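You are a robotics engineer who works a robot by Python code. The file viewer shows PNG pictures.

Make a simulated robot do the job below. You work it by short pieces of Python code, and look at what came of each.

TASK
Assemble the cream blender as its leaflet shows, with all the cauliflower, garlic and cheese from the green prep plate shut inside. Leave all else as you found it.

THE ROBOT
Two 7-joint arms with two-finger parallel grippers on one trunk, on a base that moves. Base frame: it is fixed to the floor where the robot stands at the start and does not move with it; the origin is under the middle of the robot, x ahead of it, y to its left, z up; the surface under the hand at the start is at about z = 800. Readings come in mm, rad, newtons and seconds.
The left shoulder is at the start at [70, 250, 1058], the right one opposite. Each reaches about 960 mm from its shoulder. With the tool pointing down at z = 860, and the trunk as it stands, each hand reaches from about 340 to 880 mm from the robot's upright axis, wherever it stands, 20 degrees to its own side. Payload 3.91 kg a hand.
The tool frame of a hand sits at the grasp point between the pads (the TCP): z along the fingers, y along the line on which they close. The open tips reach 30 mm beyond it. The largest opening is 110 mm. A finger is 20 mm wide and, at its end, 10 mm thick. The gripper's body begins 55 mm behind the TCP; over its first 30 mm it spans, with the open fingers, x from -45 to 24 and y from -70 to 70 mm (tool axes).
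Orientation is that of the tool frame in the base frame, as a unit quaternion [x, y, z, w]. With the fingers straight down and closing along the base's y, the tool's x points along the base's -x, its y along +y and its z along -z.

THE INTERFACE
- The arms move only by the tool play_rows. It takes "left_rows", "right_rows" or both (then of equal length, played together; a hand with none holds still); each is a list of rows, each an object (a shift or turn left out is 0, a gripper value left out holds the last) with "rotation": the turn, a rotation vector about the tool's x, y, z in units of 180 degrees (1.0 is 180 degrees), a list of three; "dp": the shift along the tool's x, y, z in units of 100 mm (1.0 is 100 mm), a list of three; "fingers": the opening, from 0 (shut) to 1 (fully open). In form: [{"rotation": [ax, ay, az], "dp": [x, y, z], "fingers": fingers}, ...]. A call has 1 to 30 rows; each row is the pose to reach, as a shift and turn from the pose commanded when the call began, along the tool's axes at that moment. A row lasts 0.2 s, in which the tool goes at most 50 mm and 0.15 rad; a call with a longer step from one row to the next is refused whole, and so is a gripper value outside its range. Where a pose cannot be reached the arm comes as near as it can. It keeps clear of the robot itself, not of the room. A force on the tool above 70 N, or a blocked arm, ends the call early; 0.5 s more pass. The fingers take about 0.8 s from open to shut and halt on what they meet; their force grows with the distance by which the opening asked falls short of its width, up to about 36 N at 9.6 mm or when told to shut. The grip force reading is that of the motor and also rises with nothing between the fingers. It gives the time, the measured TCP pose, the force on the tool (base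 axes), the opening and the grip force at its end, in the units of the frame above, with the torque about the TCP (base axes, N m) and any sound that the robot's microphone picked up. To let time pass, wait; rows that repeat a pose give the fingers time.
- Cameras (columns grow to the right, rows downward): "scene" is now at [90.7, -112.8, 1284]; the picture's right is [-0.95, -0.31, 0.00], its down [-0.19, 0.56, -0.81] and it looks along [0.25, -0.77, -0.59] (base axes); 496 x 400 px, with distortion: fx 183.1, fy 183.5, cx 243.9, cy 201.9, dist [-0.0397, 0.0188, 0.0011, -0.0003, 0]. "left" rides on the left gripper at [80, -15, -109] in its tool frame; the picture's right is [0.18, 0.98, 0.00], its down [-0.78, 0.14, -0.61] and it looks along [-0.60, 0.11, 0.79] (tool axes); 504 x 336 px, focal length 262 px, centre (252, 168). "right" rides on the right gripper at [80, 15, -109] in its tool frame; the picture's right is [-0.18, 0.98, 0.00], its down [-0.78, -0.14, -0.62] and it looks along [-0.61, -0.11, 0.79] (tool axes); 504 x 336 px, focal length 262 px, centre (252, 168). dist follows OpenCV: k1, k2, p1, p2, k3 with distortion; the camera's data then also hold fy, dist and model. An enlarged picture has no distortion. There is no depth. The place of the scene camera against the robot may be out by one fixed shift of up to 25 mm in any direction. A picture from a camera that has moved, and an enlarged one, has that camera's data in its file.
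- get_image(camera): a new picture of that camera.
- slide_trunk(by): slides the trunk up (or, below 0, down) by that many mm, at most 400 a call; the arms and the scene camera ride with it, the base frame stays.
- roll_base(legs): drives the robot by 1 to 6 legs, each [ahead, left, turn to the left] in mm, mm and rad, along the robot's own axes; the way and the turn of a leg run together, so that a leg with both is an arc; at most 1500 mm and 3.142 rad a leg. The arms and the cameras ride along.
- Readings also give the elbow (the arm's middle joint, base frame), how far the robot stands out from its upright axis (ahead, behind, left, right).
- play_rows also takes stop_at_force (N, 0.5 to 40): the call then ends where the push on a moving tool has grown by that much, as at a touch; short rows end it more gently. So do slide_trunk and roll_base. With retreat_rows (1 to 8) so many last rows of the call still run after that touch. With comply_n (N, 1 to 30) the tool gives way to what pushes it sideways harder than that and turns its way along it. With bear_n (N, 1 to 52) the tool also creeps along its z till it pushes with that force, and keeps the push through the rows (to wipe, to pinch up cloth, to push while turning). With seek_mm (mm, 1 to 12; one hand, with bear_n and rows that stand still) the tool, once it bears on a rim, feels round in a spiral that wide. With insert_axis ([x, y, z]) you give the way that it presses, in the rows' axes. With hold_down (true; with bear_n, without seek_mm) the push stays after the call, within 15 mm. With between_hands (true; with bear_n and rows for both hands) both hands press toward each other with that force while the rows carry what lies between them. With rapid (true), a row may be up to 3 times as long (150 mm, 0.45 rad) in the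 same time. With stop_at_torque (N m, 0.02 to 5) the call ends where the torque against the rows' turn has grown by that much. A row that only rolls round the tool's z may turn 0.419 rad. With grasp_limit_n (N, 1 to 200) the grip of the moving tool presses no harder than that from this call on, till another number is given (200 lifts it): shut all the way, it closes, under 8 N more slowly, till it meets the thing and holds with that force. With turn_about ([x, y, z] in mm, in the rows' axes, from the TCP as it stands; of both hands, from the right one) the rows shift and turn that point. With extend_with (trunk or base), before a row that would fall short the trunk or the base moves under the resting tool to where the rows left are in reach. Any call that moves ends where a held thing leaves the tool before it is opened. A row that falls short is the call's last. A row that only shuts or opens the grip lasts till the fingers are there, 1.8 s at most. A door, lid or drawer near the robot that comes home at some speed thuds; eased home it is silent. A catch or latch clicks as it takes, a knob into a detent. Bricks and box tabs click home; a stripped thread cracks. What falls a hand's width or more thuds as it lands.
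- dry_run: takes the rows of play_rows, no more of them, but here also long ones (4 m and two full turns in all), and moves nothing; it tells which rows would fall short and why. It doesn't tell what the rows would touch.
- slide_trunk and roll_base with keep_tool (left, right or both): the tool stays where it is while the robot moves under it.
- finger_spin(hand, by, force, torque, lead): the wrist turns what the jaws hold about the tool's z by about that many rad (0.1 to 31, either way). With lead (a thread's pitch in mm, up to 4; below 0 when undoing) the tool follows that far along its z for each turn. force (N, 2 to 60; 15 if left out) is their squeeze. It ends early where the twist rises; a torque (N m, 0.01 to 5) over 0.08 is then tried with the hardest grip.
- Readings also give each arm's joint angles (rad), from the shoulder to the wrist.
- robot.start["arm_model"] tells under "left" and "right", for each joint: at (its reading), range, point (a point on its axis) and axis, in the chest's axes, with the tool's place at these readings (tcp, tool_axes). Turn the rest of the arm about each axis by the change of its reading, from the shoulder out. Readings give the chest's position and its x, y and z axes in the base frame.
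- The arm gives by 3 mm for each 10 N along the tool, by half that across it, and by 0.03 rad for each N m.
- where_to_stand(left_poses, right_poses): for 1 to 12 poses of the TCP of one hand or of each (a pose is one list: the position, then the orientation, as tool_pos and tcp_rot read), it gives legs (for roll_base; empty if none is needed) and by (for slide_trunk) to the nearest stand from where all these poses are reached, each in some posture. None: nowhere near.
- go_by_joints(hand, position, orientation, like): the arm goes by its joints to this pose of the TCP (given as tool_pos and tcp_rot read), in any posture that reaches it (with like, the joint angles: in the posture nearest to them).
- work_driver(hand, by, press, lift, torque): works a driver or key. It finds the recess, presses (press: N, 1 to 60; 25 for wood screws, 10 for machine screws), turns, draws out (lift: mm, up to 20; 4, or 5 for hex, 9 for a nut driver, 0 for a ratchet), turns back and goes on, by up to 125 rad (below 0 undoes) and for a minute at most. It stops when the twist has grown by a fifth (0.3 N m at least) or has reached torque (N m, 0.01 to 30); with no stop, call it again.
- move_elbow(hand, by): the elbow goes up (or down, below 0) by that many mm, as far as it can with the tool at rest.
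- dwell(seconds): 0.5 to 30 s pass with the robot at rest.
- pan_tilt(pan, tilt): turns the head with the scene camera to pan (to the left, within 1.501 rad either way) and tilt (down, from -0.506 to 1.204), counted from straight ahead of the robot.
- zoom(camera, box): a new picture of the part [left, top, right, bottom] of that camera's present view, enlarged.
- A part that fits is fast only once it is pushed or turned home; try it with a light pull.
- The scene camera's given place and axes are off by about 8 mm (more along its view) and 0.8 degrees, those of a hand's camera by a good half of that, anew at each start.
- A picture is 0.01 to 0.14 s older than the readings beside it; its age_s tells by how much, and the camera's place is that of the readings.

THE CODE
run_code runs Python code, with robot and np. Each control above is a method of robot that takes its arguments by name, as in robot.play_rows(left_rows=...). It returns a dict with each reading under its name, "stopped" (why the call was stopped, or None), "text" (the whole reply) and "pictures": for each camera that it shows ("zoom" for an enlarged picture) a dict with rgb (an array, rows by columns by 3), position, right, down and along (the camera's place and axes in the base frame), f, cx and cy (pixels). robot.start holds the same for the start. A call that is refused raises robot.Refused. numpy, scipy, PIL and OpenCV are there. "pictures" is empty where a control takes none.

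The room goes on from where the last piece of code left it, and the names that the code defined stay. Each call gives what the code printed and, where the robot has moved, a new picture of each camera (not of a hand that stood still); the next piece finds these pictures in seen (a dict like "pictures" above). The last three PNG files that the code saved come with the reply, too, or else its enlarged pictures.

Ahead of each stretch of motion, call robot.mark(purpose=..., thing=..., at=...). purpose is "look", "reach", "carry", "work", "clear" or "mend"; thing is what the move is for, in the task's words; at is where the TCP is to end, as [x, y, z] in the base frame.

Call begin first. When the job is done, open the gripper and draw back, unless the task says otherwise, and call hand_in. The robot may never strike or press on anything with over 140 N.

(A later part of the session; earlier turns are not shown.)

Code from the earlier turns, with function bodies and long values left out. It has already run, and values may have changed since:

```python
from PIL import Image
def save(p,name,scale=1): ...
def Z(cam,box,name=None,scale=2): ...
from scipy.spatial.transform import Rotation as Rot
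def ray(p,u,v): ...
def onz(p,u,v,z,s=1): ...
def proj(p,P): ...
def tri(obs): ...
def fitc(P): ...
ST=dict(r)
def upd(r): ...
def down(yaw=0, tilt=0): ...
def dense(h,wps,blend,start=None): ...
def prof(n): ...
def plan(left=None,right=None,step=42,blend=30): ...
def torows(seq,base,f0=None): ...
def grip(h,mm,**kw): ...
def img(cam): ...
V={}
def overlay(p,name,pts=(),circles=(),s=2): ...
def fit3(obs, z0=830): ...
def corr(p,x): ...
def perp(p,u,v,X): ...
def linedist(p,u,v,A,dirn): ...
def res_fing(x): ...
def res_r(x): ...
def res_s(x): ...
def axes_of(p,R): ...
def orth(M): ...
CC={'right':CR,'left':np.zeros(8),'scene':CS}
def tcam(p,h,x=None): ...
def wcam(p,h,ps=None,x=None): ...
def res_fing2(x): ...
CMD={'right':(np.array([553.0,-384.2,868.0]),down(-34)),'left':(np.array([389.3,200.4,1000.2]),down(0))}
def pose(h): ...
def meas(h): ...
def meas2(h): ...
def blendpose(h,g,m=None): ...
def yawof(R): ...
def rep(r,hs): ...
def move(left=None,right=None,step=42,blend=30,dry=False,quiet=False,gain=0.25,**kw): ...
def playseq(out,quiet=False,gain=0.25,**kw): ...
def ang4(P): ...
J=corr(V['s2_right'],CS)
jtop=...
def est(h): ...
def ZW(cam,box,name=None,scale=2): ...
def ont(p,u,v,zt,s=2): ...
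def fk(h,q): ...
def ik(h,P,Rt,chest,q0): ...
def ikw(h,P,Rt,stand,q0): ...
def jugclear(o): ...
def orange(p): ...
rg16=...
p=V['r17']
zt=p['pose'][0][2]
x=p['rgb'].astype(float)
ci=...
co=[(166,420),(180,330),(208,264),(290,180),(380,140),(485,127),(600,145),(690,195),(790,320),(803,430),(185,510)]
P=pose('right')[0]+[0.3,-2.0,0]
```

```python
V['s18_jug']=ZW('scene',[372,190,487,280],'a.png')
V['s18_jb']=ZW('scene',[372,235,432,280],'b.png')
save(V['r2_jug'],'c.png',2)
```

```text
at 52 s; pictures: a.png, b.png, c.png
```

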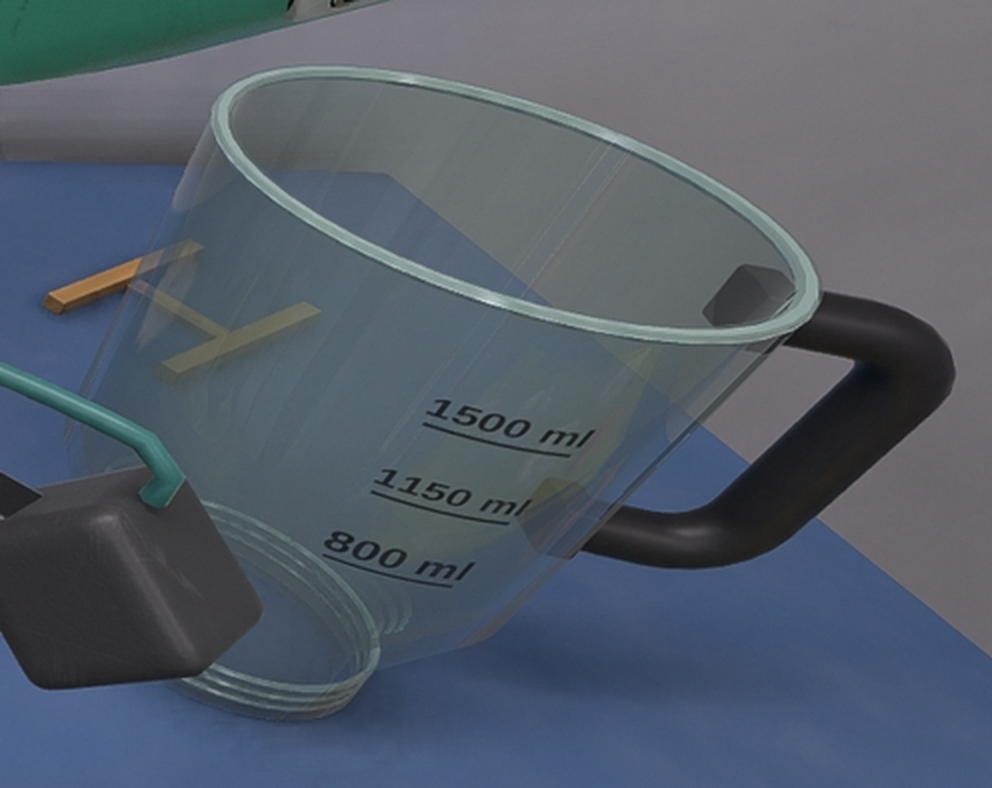

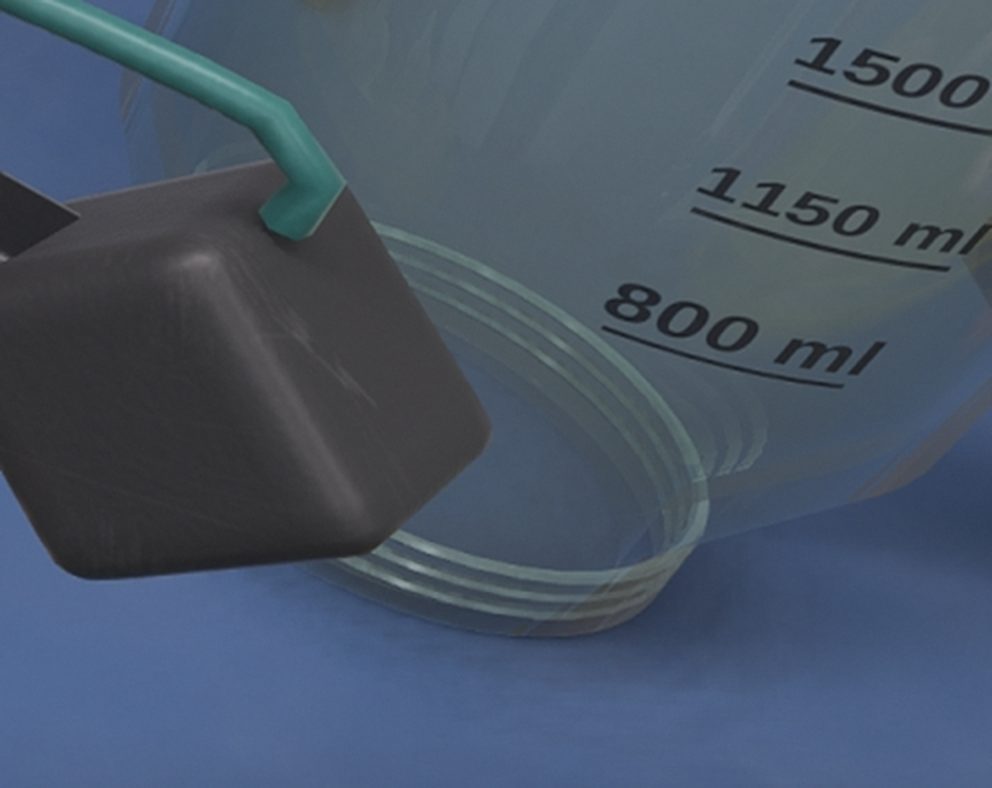

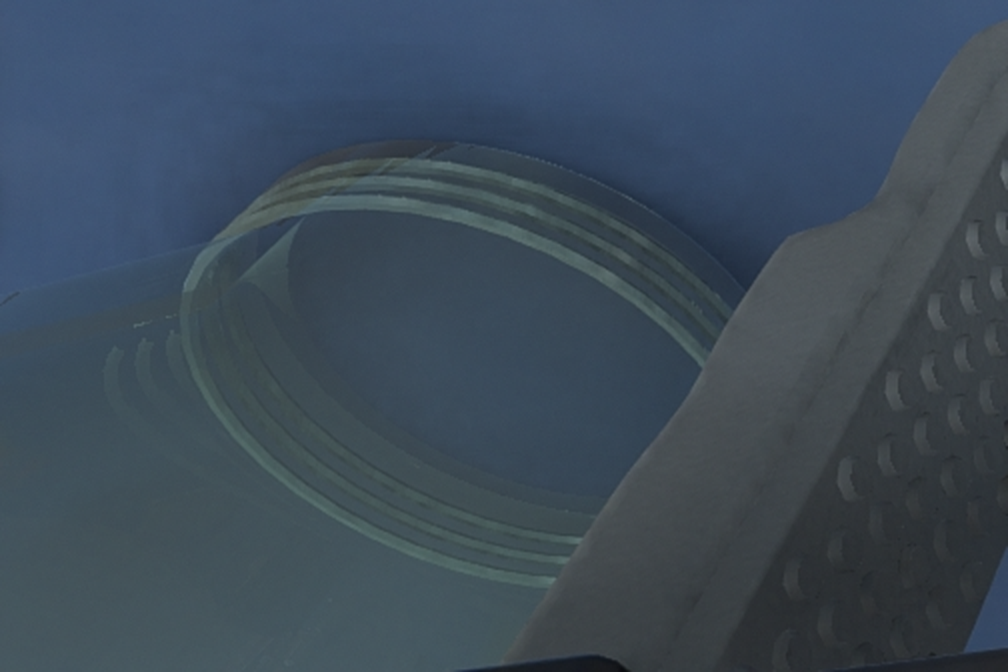

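```python
q=V['s18_jug']
jt=[(211,118),(230,82),(280,67),(350,65),(450,80),(560,110),(680,158),(770,215),(821,290),(795,332),(720,344),(620,335),(500,308),(380,265),(280,208),(225,155)]
print(fit3([(q,jt),(J,jtop)],995))
for zz in (990,995,1000): print(zz,fitc([onz(q,u,v,zz,2) for u,v in jt]))
pj=corr(V['r2_jug'],CC['right'])
print('neck bottom',fitc([onz(pj,u,v,800,2) for u,v in [(280,180),(330,151),(410,139),(500,150),(600,183),(690,235),(740,285)]]))
tb=[(181,310),(200,255),(270,212),(360,195),(480,212),(600,265),(705,350),(190,375),(250,460),(350,530),(460,573),(550,587)]
for zz in (812,816): print('top bead',fitc([onz(pj,u,v,zz,2) for u,v in tb]))
JC=np.array([489,-623.])
def sil(p,u,v,C):
    o,d=ray(p,u/2,v/2); t=((C-o[:2])@d[:2])/(d[:2]@d[:2]); X=o+t*d; return round(float(np.linalg.norm(X[:2]-C)),1),round(float(X[2]),1)
print([sil(q,u,v,JC) for u,v in [(207,130),(140,265),(82,390),(65,430),(795,335),(700,432),(600,535),(495,638)]])
for u,v in [(745,295),(555,515)]:
    for zz in ((965,970,975) if v<400 else (870,880,890)):
        X=onz(q,u,v,zz,2)[:2]-JC; print(zz,np.linalg.norm(X).round(1),np.degrees(np.arctan2(X[1],X[0])).round(1))
X=onz(q,925,345,968,2)[:2]-JC; print(np.linalg.norm(X),np.degrees(np.arctan2(X[1],X[0])))
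st=(-21,-107,2.9,0)
def ikp(h,P,Rt,q0,up=0):
    Rb=Rot.from_matrix(orth(np.array(ST['chest axes']).T)); c_=np.array(ST['chest position'])+[3.5,-.5,-4+up]
    q,e,_=ik(h,Rb.inv().apply(np.array(P,float)-c_),Rb.inv()*Rt,np.zeros(3),q0); return q,e,Rb.apply(fk(h,q)[0])+c_
for s_ in (90,-90):
    qq=np.array(ST['right_joint angles']); qq[6]=-2.9
    for yw in range(240,-121,-40):
        ph=np.radians(yw+s_); qq,e,o=ikp('right',(366+68*np.cos(ph),-249+68*np.sin(ph),1120),down(yw),qq); print(s_,yw,e,qq.round(2),o[3].round())
```

```text
(array([ 492.369, -627.386,  993.479,   70.093]), 1.64)
990 (array([ 496.438, -633.741]), np.float64(70.73), 0.99)
995 (array([ 490.553, -624.708]), np.float64(69.5), 0.97)
1000 (array([ 484.669, -615.676]), np.float64(68.27), 0.95)
neck bottom (array([ 488.338, -625.281]), np.float64(45.83), 0.21)
top bead (array([ 488.443, -631.076]), np.float64(47.19), 0.54)
top bead (array([ 488.409, -625.731]), np.float64(46.36), 0.53)
[(66.4, 984.5), (64.2, 928.8), (61.0, 871.9), (59.4, 852.5), (67.6, 989.5), (66.4, 952.0), (65.1, 907.8), (62.8, 857.3)]
965 83.2 -103.9
970 75.5 -109.2
975 68.7 -115.8
870 80.8 -105.0
880 69.8 -114.2
890 61.1 -126.3
113.23583434745011 -114.79283823327334
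90 240 0.0 [-0.74  2.33  1.31  2.02  2.23 -1.66 -2.98] [ 279. -621. 1264.]
90 200 0.0 [-0.69  2.22  1.32  2.12  2.25 -1.7  -2.27] [ 251. -651. 1249.]
90 160 0.0 [-0.65  2.18  1.37  2.22  2.32 -1.7  -1.48] [ 235. -662. 1247.]
90 120 0.0 [-0.63  2.24  1.43  2.28  2.4  -1.65 -0.67] [ 241. -645. 1267.]
90 80 0.0 [-0.65  2.38  1.46  2.26  2.42 -1.57  0.12] [ 265. -606. 1294.]
90 40 0.0 [-0.69  2.5   1.45  2.18  2.39 -1.53  0.82] [ 290. -566. 1310.]
90 0 0.0 [-0.79  2.55  1.47  2.07  2.3  -1.58  1.49] [ 321. -549. 1294.]
90 -40 0.0 [-0.81  2.52  1.42  1.98  2.25 -1.6   2.08] [ 324. -557. 1285.]
90 -80 0.0 [-0.81  2.44  1.38  1.96  2.22 -1.64  2.67] [ 311. -585. 1271.]
90 -120 1.4 [-0.28  2.55  0.71  2.02  2.5  -1.35  2.98] [ 187. -561. 1375.]
-90 240 0.0 [-0.5   2.47  1.28  2.23  2.47 -1.46 -2.77] [ 240. -579. 1336.]
-90 200 0.0 [-0.64  2.55  1.35  2.12  2.39 -1.49 -2.04] [ 284. -551. 1326.]
-90 160 0.0 [-0.78  2.55  1.42  2.02  2.29 -1.57 -1.37] [ 320. -549. 1296.]
-90 120 0.0 [-0.79  2.49  1.37  1.96  2.24 -1.61 -0.78] [ 315. -568. 1284.]
-90 80 0.0 [-0.77  2.38  1.33  1.98  2.22 -1.65 -0.16] [ 296. -602. 1269.]
-90 40 0.0 [-0.74  2.27  1.33  2.06  2.23 -1.69  0.52] [ 267. -638. 1252.]
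-90 0 0.0 [-0.69  2.19  1.36  2.17  2.28 -1.72  1.27] [ 243. -660. 1243.]
-90 -40 0.0 [-0.65  2.2   1.42  2.26  2.36 -1.69  2.07] [ 238. -657. 1252.]
-90 -80 0.0 [-0.65  2.31  1.47  2.28  2.41 -1.62  2.88] [ 255. -627. 1278.]
-90 -120 39.5 [-0.08  2.55  0.77  2.25  2.74 -1.22  2.98] [ 120. -564. 1391.]
at 52 s; pictures: none, as the robot has not moved
```

```python
JC=np.array([489,-625.])
def jg(yaw,al=2.75): return down(yaw)*Rot.from_euler('x',al,degrees=True)
def u2(a): return np.array([np.cos(np.radians(a)),np.sin(np.radians(a))])
G=np.r_[JC+64.6*u2(125),968]; Rg=jg(35); H=G-Rg.apply([0,0,75])
robot.mark(purpose="reach",thing="blender pitcher",at=G.round().tolist())
P=pose('right')[0]
r=move(right=[((P[0],P[1],1030),None),(H+[-8,30,18],Rg),(H,Rg)])
V['r19']=ZW('right',[0,0,400,267],'a.png')
V['s19']=ZW('scene',[265,240,345,320],'b.png')
V['s19j']=ZW('scene',[360,150,490,280],'c.png')
```

```text
right t 54.9 yaw 34.9 zax [ 0.025 -0.04  -0.999] {'tool_pos': [449.2, -569.5, 1039.7], 'wrist_force': [-1.2, 0.0, -0.7], 'torque': [-0.01, -0.01, 0.01], 'finger_gap': 41.2, 'grip_force': 0.1, 'joint angles': [-0.469, 1.752, 0.836, 1.963, 1.815, -1.833, -0.03], 'elbow': [135.6, -743.5, 1130.4]} cmd [ 449.7 -569.2 1042.1]
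  stopped: None ["right joints allow a turn about the tool's z of: [2.967, -2.967]"]
at 55 s; pictures: scene, right, a.png, b.png, c.png
```

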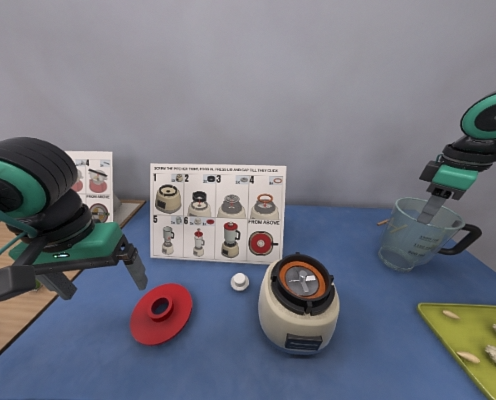

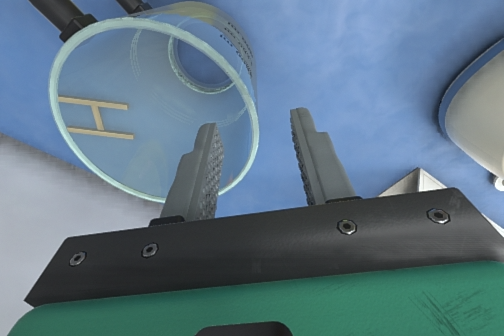

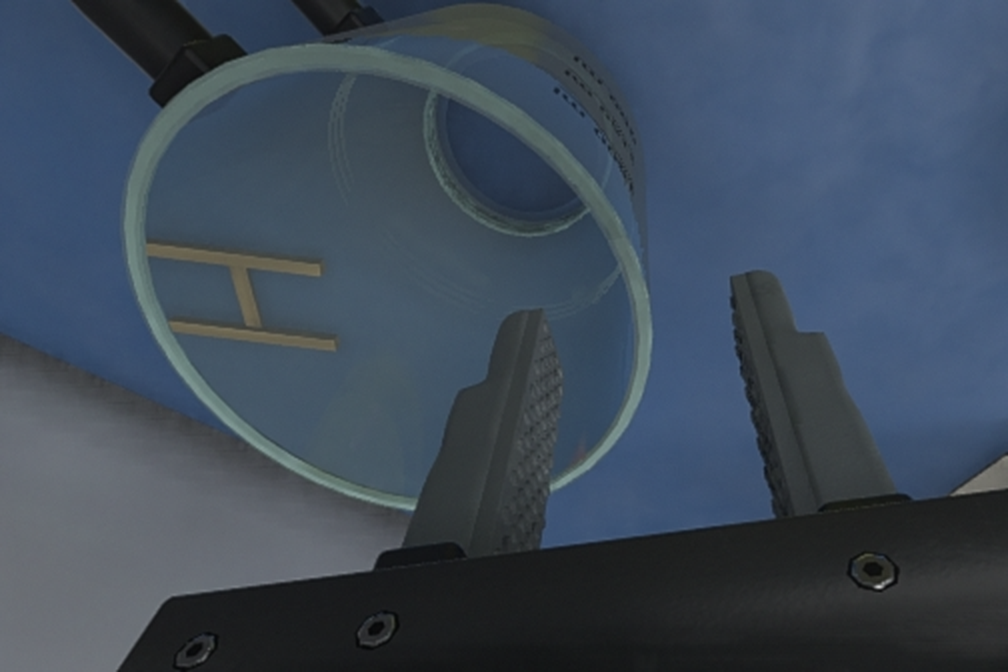

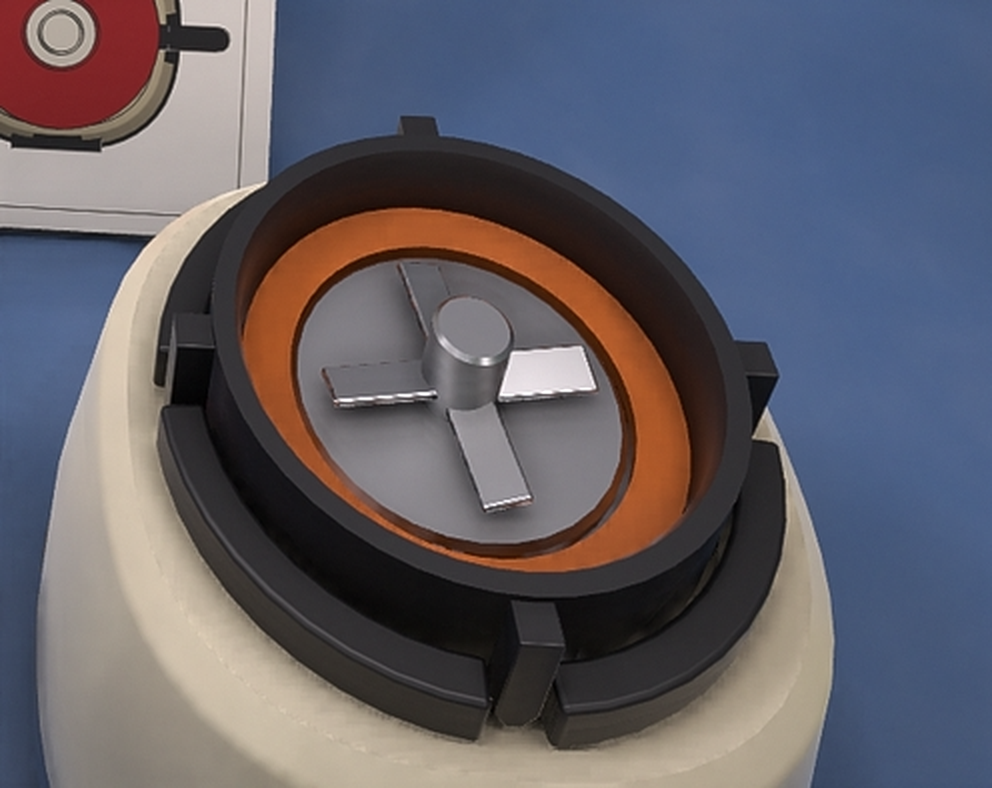

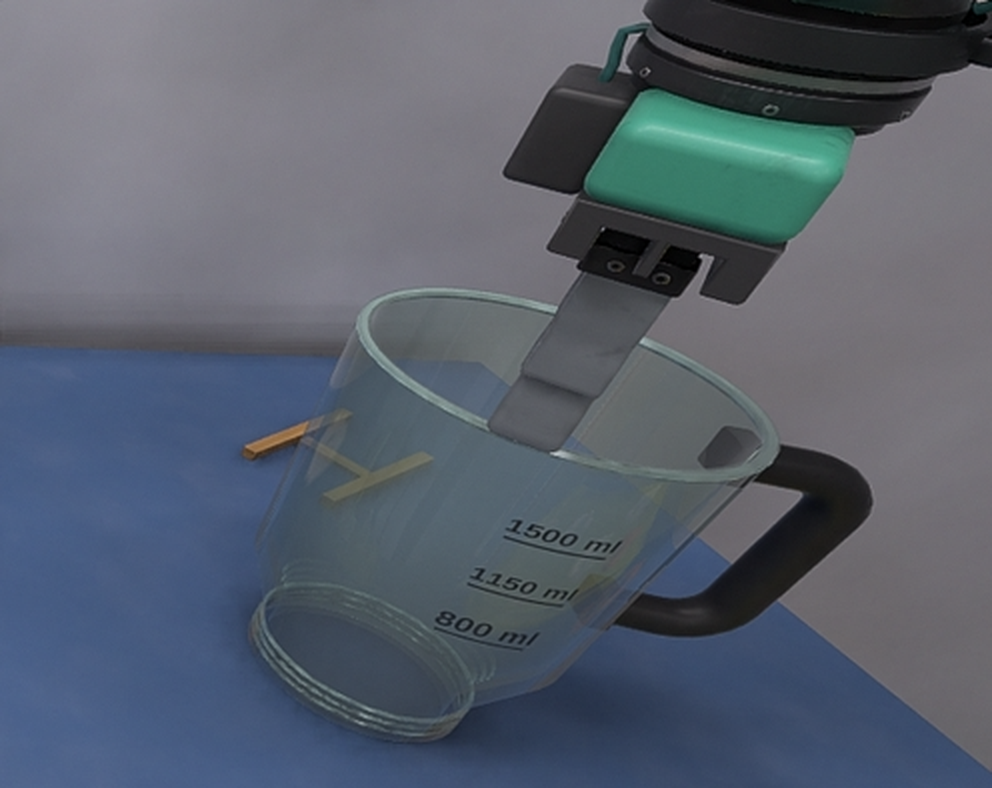

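```python
p=V['r19'];print(p['pose'][0])
jm=[(136,225),(150,150),(200,90),(280,60),(350,57),(450,82),(540,140),(600,208),(638,290),(640,370),(605,445),(560,481),(400,502),(310,474),(220,408),(160,325)]
for zz in (990,993,996): print(zz,fitc([onz(p,u,v,zz,2) for u,v in jm]))
nb=[(423,125),(432,170),(470,218),(530,237),(570,226),(430,95)]
print(fitc([onz(p,u,v,816,2) for u,v in nb]))
X=onz(p,190,62,975,2)[:2]-JC;print(np.degrees(np.arctan2(X[1],X[0])))
c19=[(211,290),(230,220),(290,160),(400,135),(500,150),(600,200),(700,290),(752,420),(735,510),(670,575),(570,599),(460,588),(350,530),(260,435),(220,350)]
for zz in (957,959,961): print(fitc([onz(V['s19'],u,v,zz,2) for u,v in c19]))
```

```text
[ 449.523 -568.981 1041.366]
990 (array([ 493.138, -626.699]), np.float64(68.83), 0.36)
993 (array([ 490.915, -626.179]), np.float64(67.52), 0.36)
996 (array([ 488.691, -625.659]), np.float64(66.21), 0.35)
(array([ 491.887, -625.959]), np.float64(44.98), 0.17)
-120.04481997300847
(array([ 366.568, -250.649]), np.float64(52.59), 0.86)
(array([ 365.269, -249.81 ]), np.float64(52.27), 0.85)
(array([ 363.969, -248.972]), np.float64(51.94), 0.85)
at 55 s; pictures: none, as the robot has not moved
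```

```python
JC=np.array([490.5,-626.]); CMD['right']=p['pose']
G=np.r_[JC+65.6*u2(125),967]
r=move(right=[(G,Rg,24)],step=25)
r=grip('right',0,grasp_limit_n=200)
V['r20']=ZW('right',[0,0,400,267],'a.png')
V['s20j']=ZW('scene',[360,150,490,280],'c.png')
```

```text
right t 56.5 yaw 35.1 zax [ 0.034 -0.04  -0.999] {'tool_pos': [452.8, -571.1, 965.2], 'wrist_force': [-0.4, -0.5, -0.1], 'torque': [0.0, 0.0, -0.01], 'finger_gap': 23.2, 'grip_force': 0.1, 'joint angles': [-0.532, 1.682, 0.74, 2.026, 1.695, -1.705, -0.033], 'elbow': [125.2, -751.0, 1101.8]} cmd [ 452.9 -572.   966.6]
  stopped: None ["right joints allow a turn about the tool's z of: [2.967, -2.967]"]
right t 57.1 yaw 34.9 zax [ 0.03  -0.035 -0.999] {'tool_pos': [453.0, -571.3, 965.3], 'wrist_force': [0.1, 0.5, 0.0], 'torque': [0.0, -0.08, -0.04], 'finger_gap': 3.8, 'grip_force': 35.6, 'joint angles': [-0.532, 1.682, 0.74, 2.021, 1.702, -1.705, -0.037], 'elbow': [126.7, -749.5, 1100.4]} cmd [ 452.9 -572.   966.6]
  stopped: None ['left_mean force: [0.34, -0.09, -0.25]', 'right_mean force: [-0.03, 1.11, 0.29]', "right joints allow a turn about the tool's z of: [2.967, -2.967]"]
at 57 s; pictures: scene, right, a.png, c.png
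```

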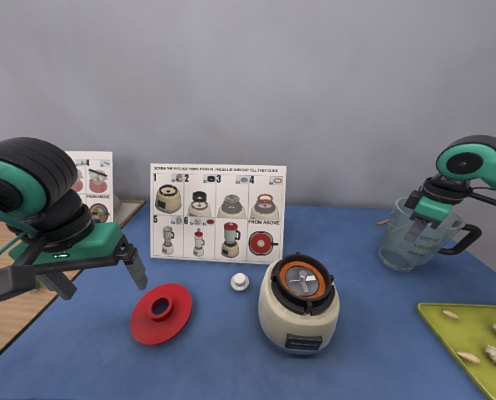

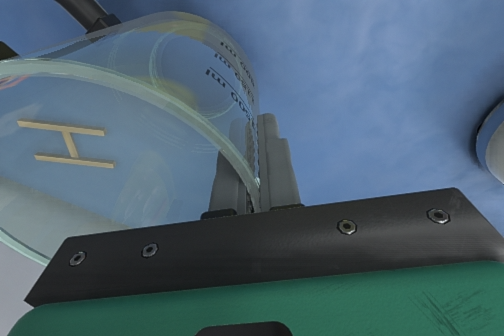

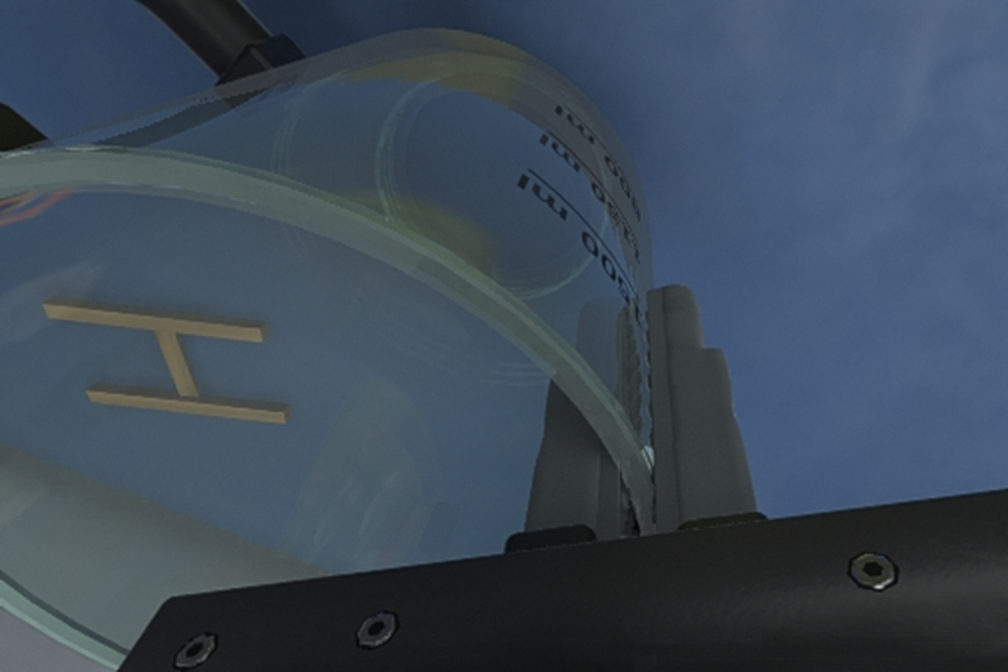

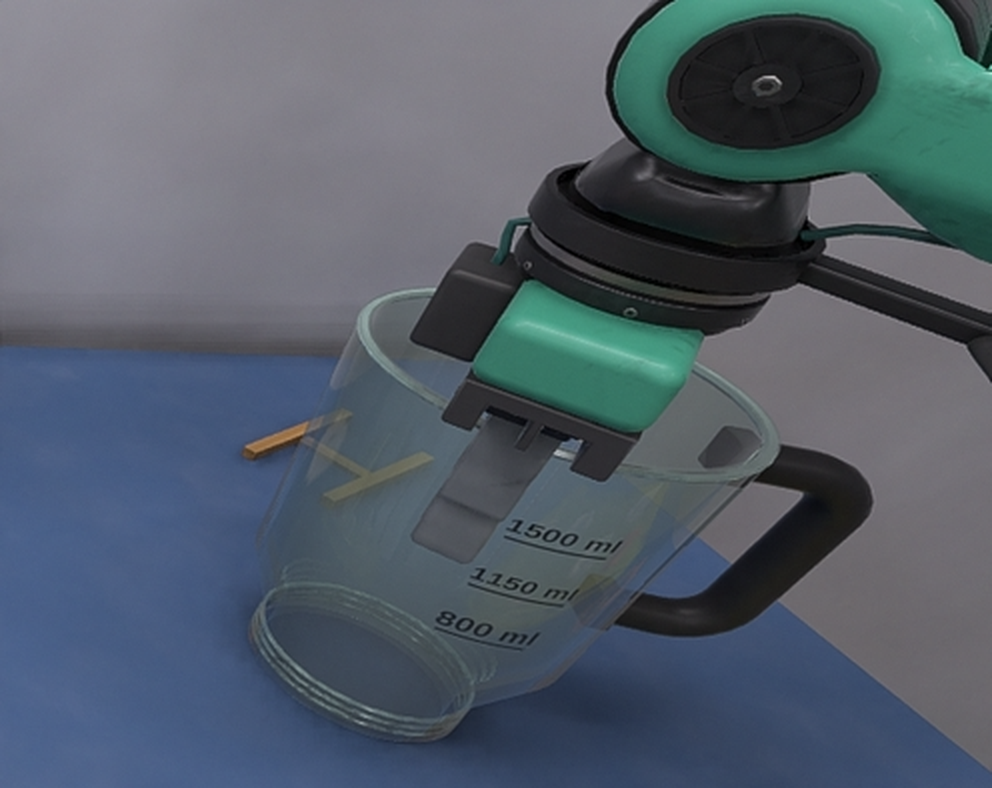

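```python
CMD['right']=(np.array([452.9,-571.7,966.0]),Rg)
BT=Rg.inv().apply(np.array([490.5,-626,800])-CMD['right'][0]); print(BT)
def jp(B,yaw,dR=None):
    R=jg(yaw) if dR is None else jg(yaw)*dR
    return (np.array(B,float)-R.apply(BT),R)
B0=np.array([490.5,-626,800]);BC=np.array([365.5,-249.3])
keys=np.array([[490.5,-626,840,35],[485,-600,920,60],[460,-510,980,105],[410,-360,990,170],[370,-258,985,226],[365.5,-249.3,972,232]])
ww=[]
for i in range(len(keys)-1):
    for t in np.linspace(0,1,5)[:-1]:
        k=keys[i]*(1-t)+keys[i+1]*t; ww.append(jp(k[:3],k[3]))
ww.append(jp(keys[-1][:3],keys[-1][3]))
move(right=ww,dry=True)
move(right=ww+[jp((365.5,-249.3,940),y) for y in range(232,-81,-24)],dry=True)
```

```text
[  0.345 -58.006 168.978]
31 rows; right hand would fall short: row 27, 28, 29, 30 (row 27: joint 2, 7 at its end (1 is at the shoulder); short by 3.0 mm and 0.175 rad; another posture of the arm reaches the last pose; with extend_with the robot looks for a place from which the rows are in reach)
75 rows; right hand would fall short: row 12, 13, 14 (row 12: joint 2, 7 at its end (1 is at the shoulder); short by 1.0 mm and 0.07 rad; another posture of the arm reaches the last pose; with extend_with the robot looks for a place from which the rows are in reach)
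at 57 s; pictures: scene
```

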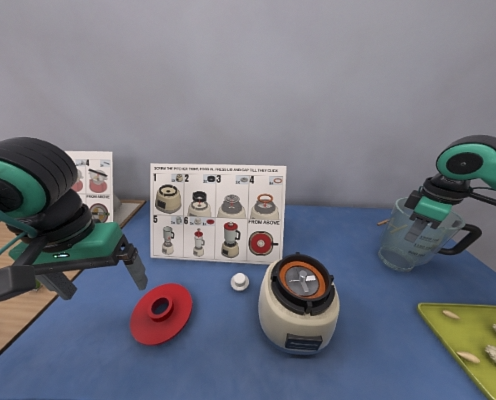

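```python
def jpath(keys):
    keys=np.array(keys,float);ww=[]
    for i in range(len(keys)-1):
        for t in np.linspace(0,1,5)[:-1]:
            k=keys[i]*(1-t)+keys[i+1]*t; ww.append(jp(k[:3],k[3]))
    ww.append(jp(keys[-1][:3],keys[-1][3])); return ww
ww=jpath([[490.5,-626,850,36],[485,-600,920,58],[460,-510,980,100],[410,-360,990,155],[370,-258,985,205],[365.5,-249.3,972,212]])
move(right=ww,dry=True)
V['r20n']=ZW('right',[130,10,280,130],'b.png')
robot.mark(purpose="carry",thing="blender pitcher",at=jp((365.5,-249.3,942),212)[0].round().tolist())
r=move(right=[jp((490.5,-626,840),35)],step=20)
V['r21n']=ZW('right',[130,10,280,130],'c.png')
V['r21']=ZW('right',[0,0,400,267],'a.png')
```

```text
28 rows; every row is in reach
right t 58.0 yaw 35.2 zax [ 0.021 -0.019 -1.   ] {'tool_pos': [452.5, -573.0, 1007.0], 'wrist_force': [0.8, -1.2, -8.4], 'torque': [0.58, 0.24, -0.01], 'finger_gap': 3.8, 'grip_force': 36.0, 'joint angles': [-0.543, 1.707, 0.852, 1.977, 1.773, -1.791, -0.044], 'elbow': [132.2, -745.3, 1111.1]} cmd [ 452.8 -572.  1006.2]
  stopped: None ["right joints allow a turn about the tool's z of: [2.967, -2.967]"]
at 58 s; pictures: scene, right, b.png, c.png, a.png
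```

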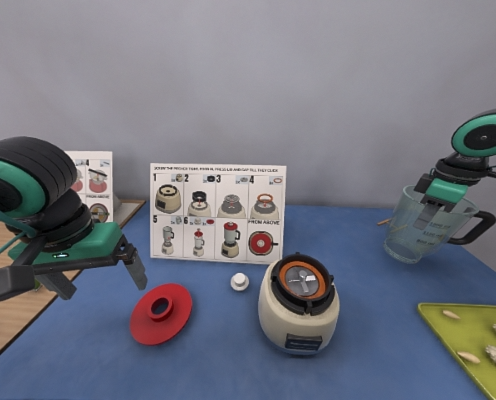

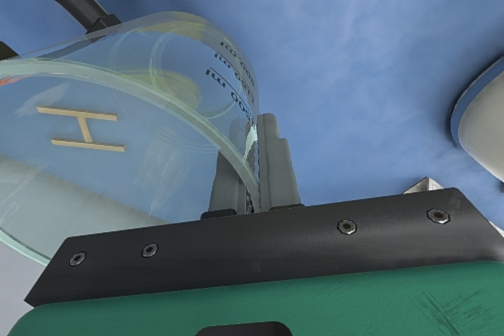

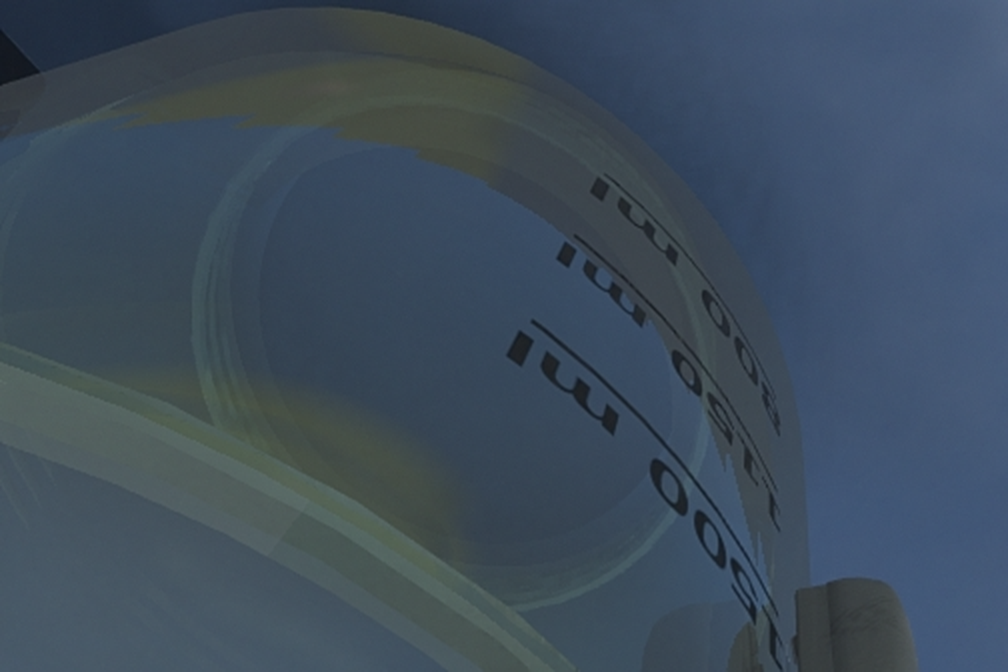

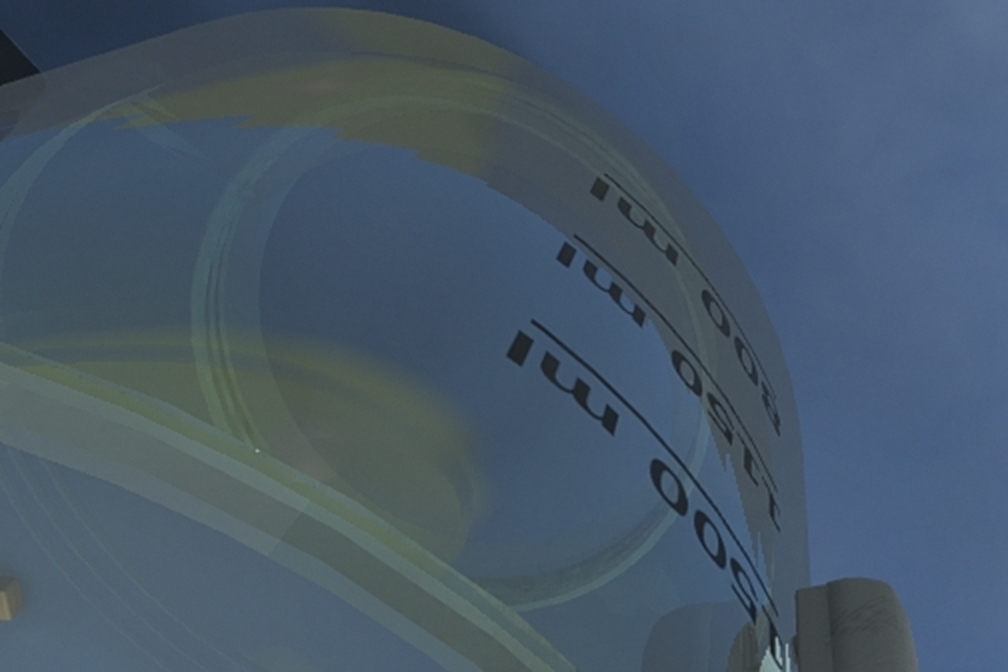

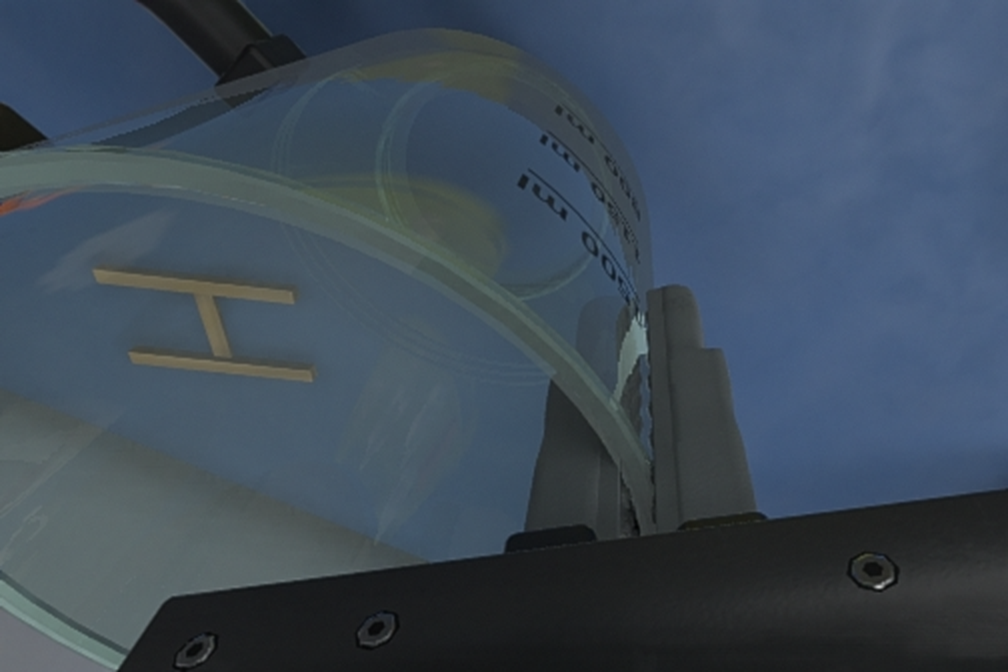

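```python
SAG=1.1
def jp(B,yaw,sag=None):
    return (np.array(B,float)-jg(yaw).apply(BT),jg(yaw,2.75+(SAG if sag is None else sag)))
CMD['right']=(CMD['right'][0],jg(35))
ww=jpath([[490.5,-626,850,36],[485,-600,920,58],[460,-510,980,100],[410,-360,990,155],[370,-258,985,205],[365.5,-249.3,970,212]])
r=move(right=ww,gain=0)
V['r22']=ZW('right',[110,0,300,150],'a.png')
V['s22']=ZW('scene',[265,240,345,320],'b.png')
V['s22j']=ZW('scene',[250,130,410,320],'c.png')
```

```text
right t 64.3 yaw -148.1 zax [-0.03   0.056 -0.998] {'tool_pos': [398.7, -306.1, 1135.3], 'wrist_force': [0.6, -0.5, -7.8], 'torque': [-0.57, -0.23, 0.01], 'finger_gap': 3.8, 'grip_force': 36.1, 'joint angles': [-0.703, 2.236, 1.333, 2.061, 2.295, -1.688, -2.498], 'elbow': [250.2, -647.3, 1257.0]} cmd [ 400.2 -305.5 1136. ]
  stopped: None ["right joints allow a turn about the tool's z of: [5.934, -0.524]"]
at 64 s; pictures: scene, right, a.png, b.png, c.png
```

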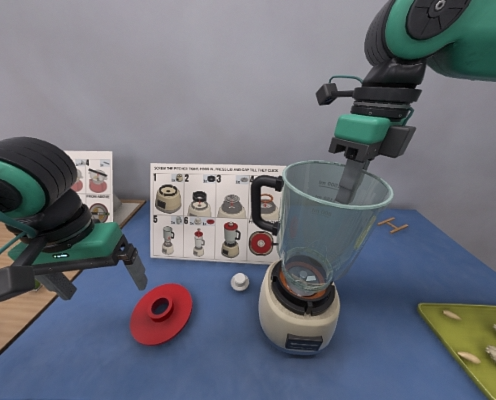

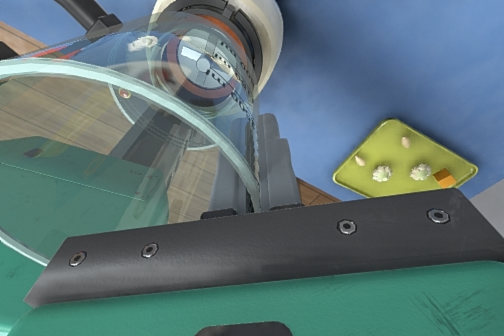

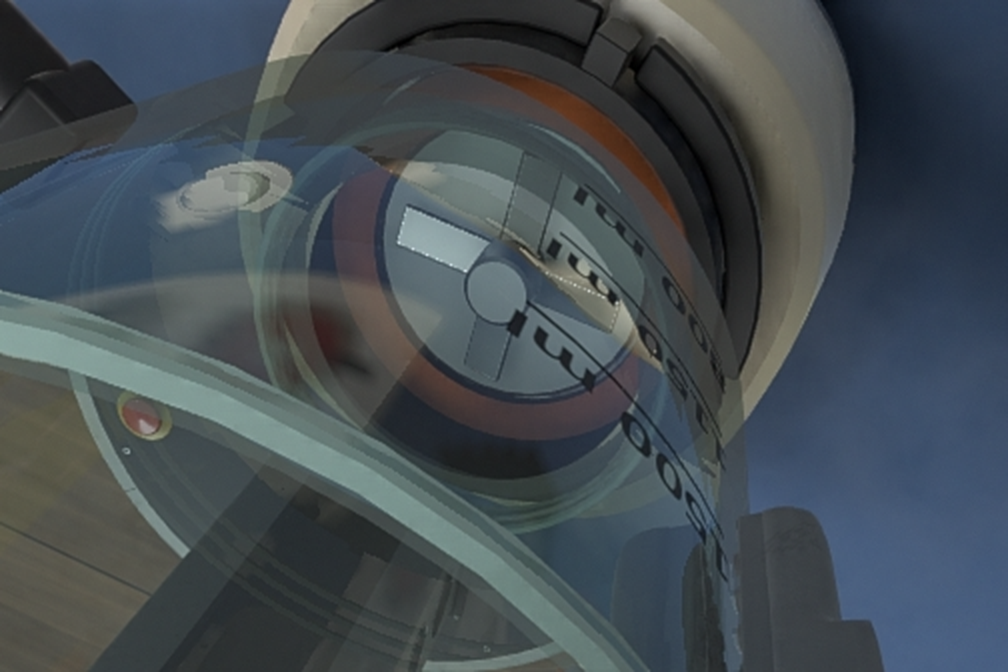

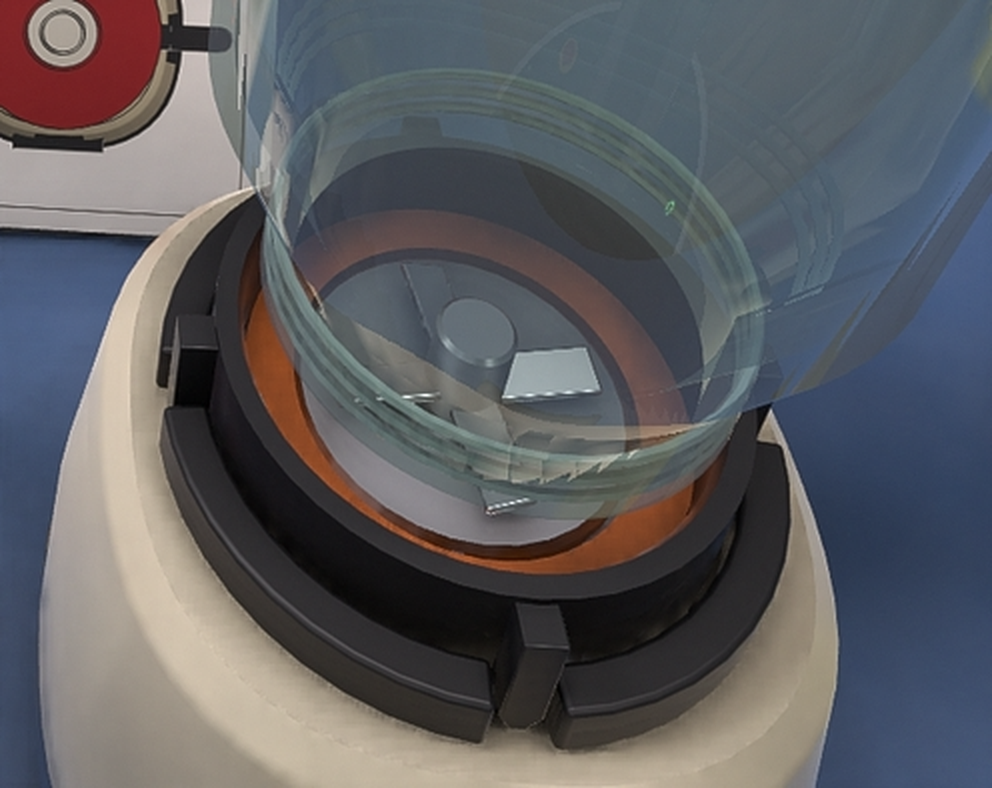

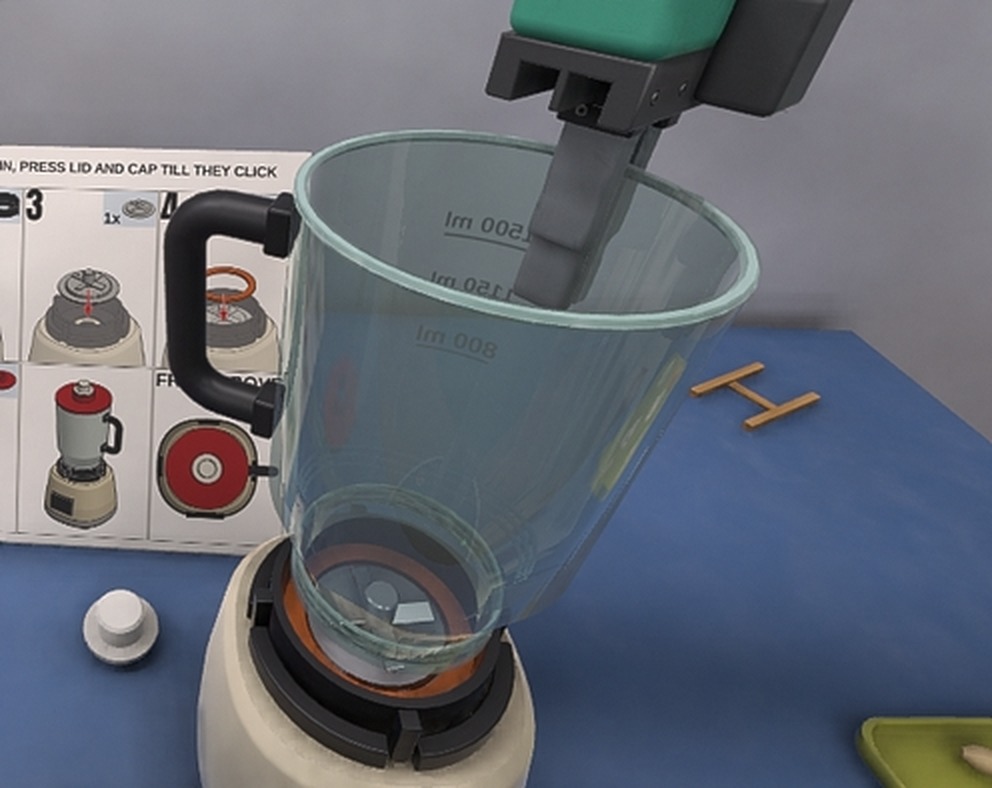

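```python
Pm,Rm=meas2('right'); print(Pm,Rm.apply([0,0,1]),'bottom',Pm+Rm.apply(BT))
AXT=jg(0).inv().apply([0,0,-1]); print('axis',Rm.apply(AXT))
q=V['s22']; p=wcam(V['r22'],'right',(Pm,Rm))
tb22=[(278,190),(300,125),(360,82),(440,68),(540,85),(640,135),(720,210),(763,320),(745,400),(680,450),(580,468),(470,448),(370,385),(300,290)]
c22=[(213,290),(222,350),(262,437),(352,532),(462,590),(572,601),(672,577),(737,512),(755,430),(235,215)]
for zz in (984,986,988): print('bead',zz,fitc([onz(q,u,v,zz,2) for u,v in tb22]))
print('collar',fitc([onz(q,u,v,959,2) for u,v in c22]),'hub',onz(q,477,333,955.3,2))
rim22=[(293,185),(320,148),(400,130),(500,137),(650,175),(725,215),(760,268),(735,308),(660,327),(560,324),(450,298),(350,252),(305,215)]
for zz in (1162,1164,1166): print('rim',zz,fitc([onz(V['s22j'],u,v,zz,2) for u,v in rim22]))
tbh=[(252,280),(275,195),(340,135),(440,102),(550,122),(620,185),(665,280),(668,400),(635,470),(570,520),(505,533),(275,380)]
print('hand bead',fitc([onz(p,u,v,986,2) for u,v in tbh]),'hub',onz(p,496,292,955.3,2))
print(tri([(p,496/2,292/2),(q,477/2,333/2)]),fit3([(p,tbh),(q,tb22)],986))
```

```text
[ 398.841 -305.116 1135.095] [-0.031  0.057 -0.998] bottom [ 363.236 -246.235  970.22 ]
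axis [-0.005  0.016 -1.   ]
bead 984 (array([ 368.703, -253.477]), np.float64(45.74), 0.78)
bead 986 (array([ 367.274, -252.538]), np.float64(45.43), 0.77)
bead 988 (array([ 365.846, -251.598]), np.float64(45.12), 0.77)
collar (array([ 366.105, -250.418]), np.float64(52.9), 0.53) hub [ 369.464 -252.278  955.3  ]
rim 1162 (array([ 376.821, -260.348]), np.float64(70.41), 2.05)
rim 1164 (array([ 373.06 , -257.846]), np.float64(69.2), 2.01)
rim 1166 (array([ 369.298, -255.345]), np.float64(67.98), 1.98)
hand bead (array([ 365.538, -247.62 ]), np.float64(46.76), 0.84) hub [ 366.376 -247.218  955.3  ]
(array([ 367.266, -249.048,  959.632]), [1.5, 1.5]) (array([ 366.04 , -249.574,  988.844,   45.592]), 1.66)
at 64 s; pictures: none, as the robot has not moved
```

```python
SAG=0
Bc=CMD['right'][0]+CMD['right'][1].apply(BT); print(Bc)
BC=Bc[:2]+[0,0.9]
r=move(right=[jp((*BC,965),212),jp((*BC,933),212)],step=7,blend=2,stop_at_force=5)
Pm,Rm=meas2('right'); print('bottom',Pm+Rm.apply(BT),'axis',Rm.apply(AXT))
V['r23']=ZW('right',[110,0,300,150],'a.png')
V['s23']=ZW('scene',[265,240,345,320],'b.png')
```

```text
[ 363.818 -246.608  971.299]
right t 66.5 yaw -148.1 zax [-0.027  0.044 -0.999] {'tool_pos': [398.2, -302.9, 1106.9], 'wrist_force': [1.0, -0.4, -9.8], 'torque': [-0.67, -0.31, 0.0], 'finger_gap': 3.8, 'grip_force': 35.7, 'joint angles': [-0.723, 2.229, 1.3, 2.115, 2.25, -1.637, -2.482], 'elbow': [258.6, -651.6, 1250.1]} cmd [ 398.5 -302.5 1107.3]
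  stopped: stopped in row 8 (right hand): the force on the tool changed by as much as was asked; the commanded pose now lies on the row's line, as far along as the tool got ["right joints allow a turn about the tool's z of: [5.76, -0.524]", "stopped in row 8 (right hand): the force on the tool changed by as much as was asked; the commanded pose now lies on the row's line, as far along as the tool got"]
bottom [ 363.889 -245.68   941.531] axis [ 0.     0.004 -1.   ]
at 67 s; pictures: scene, right, a.png, b.png
```

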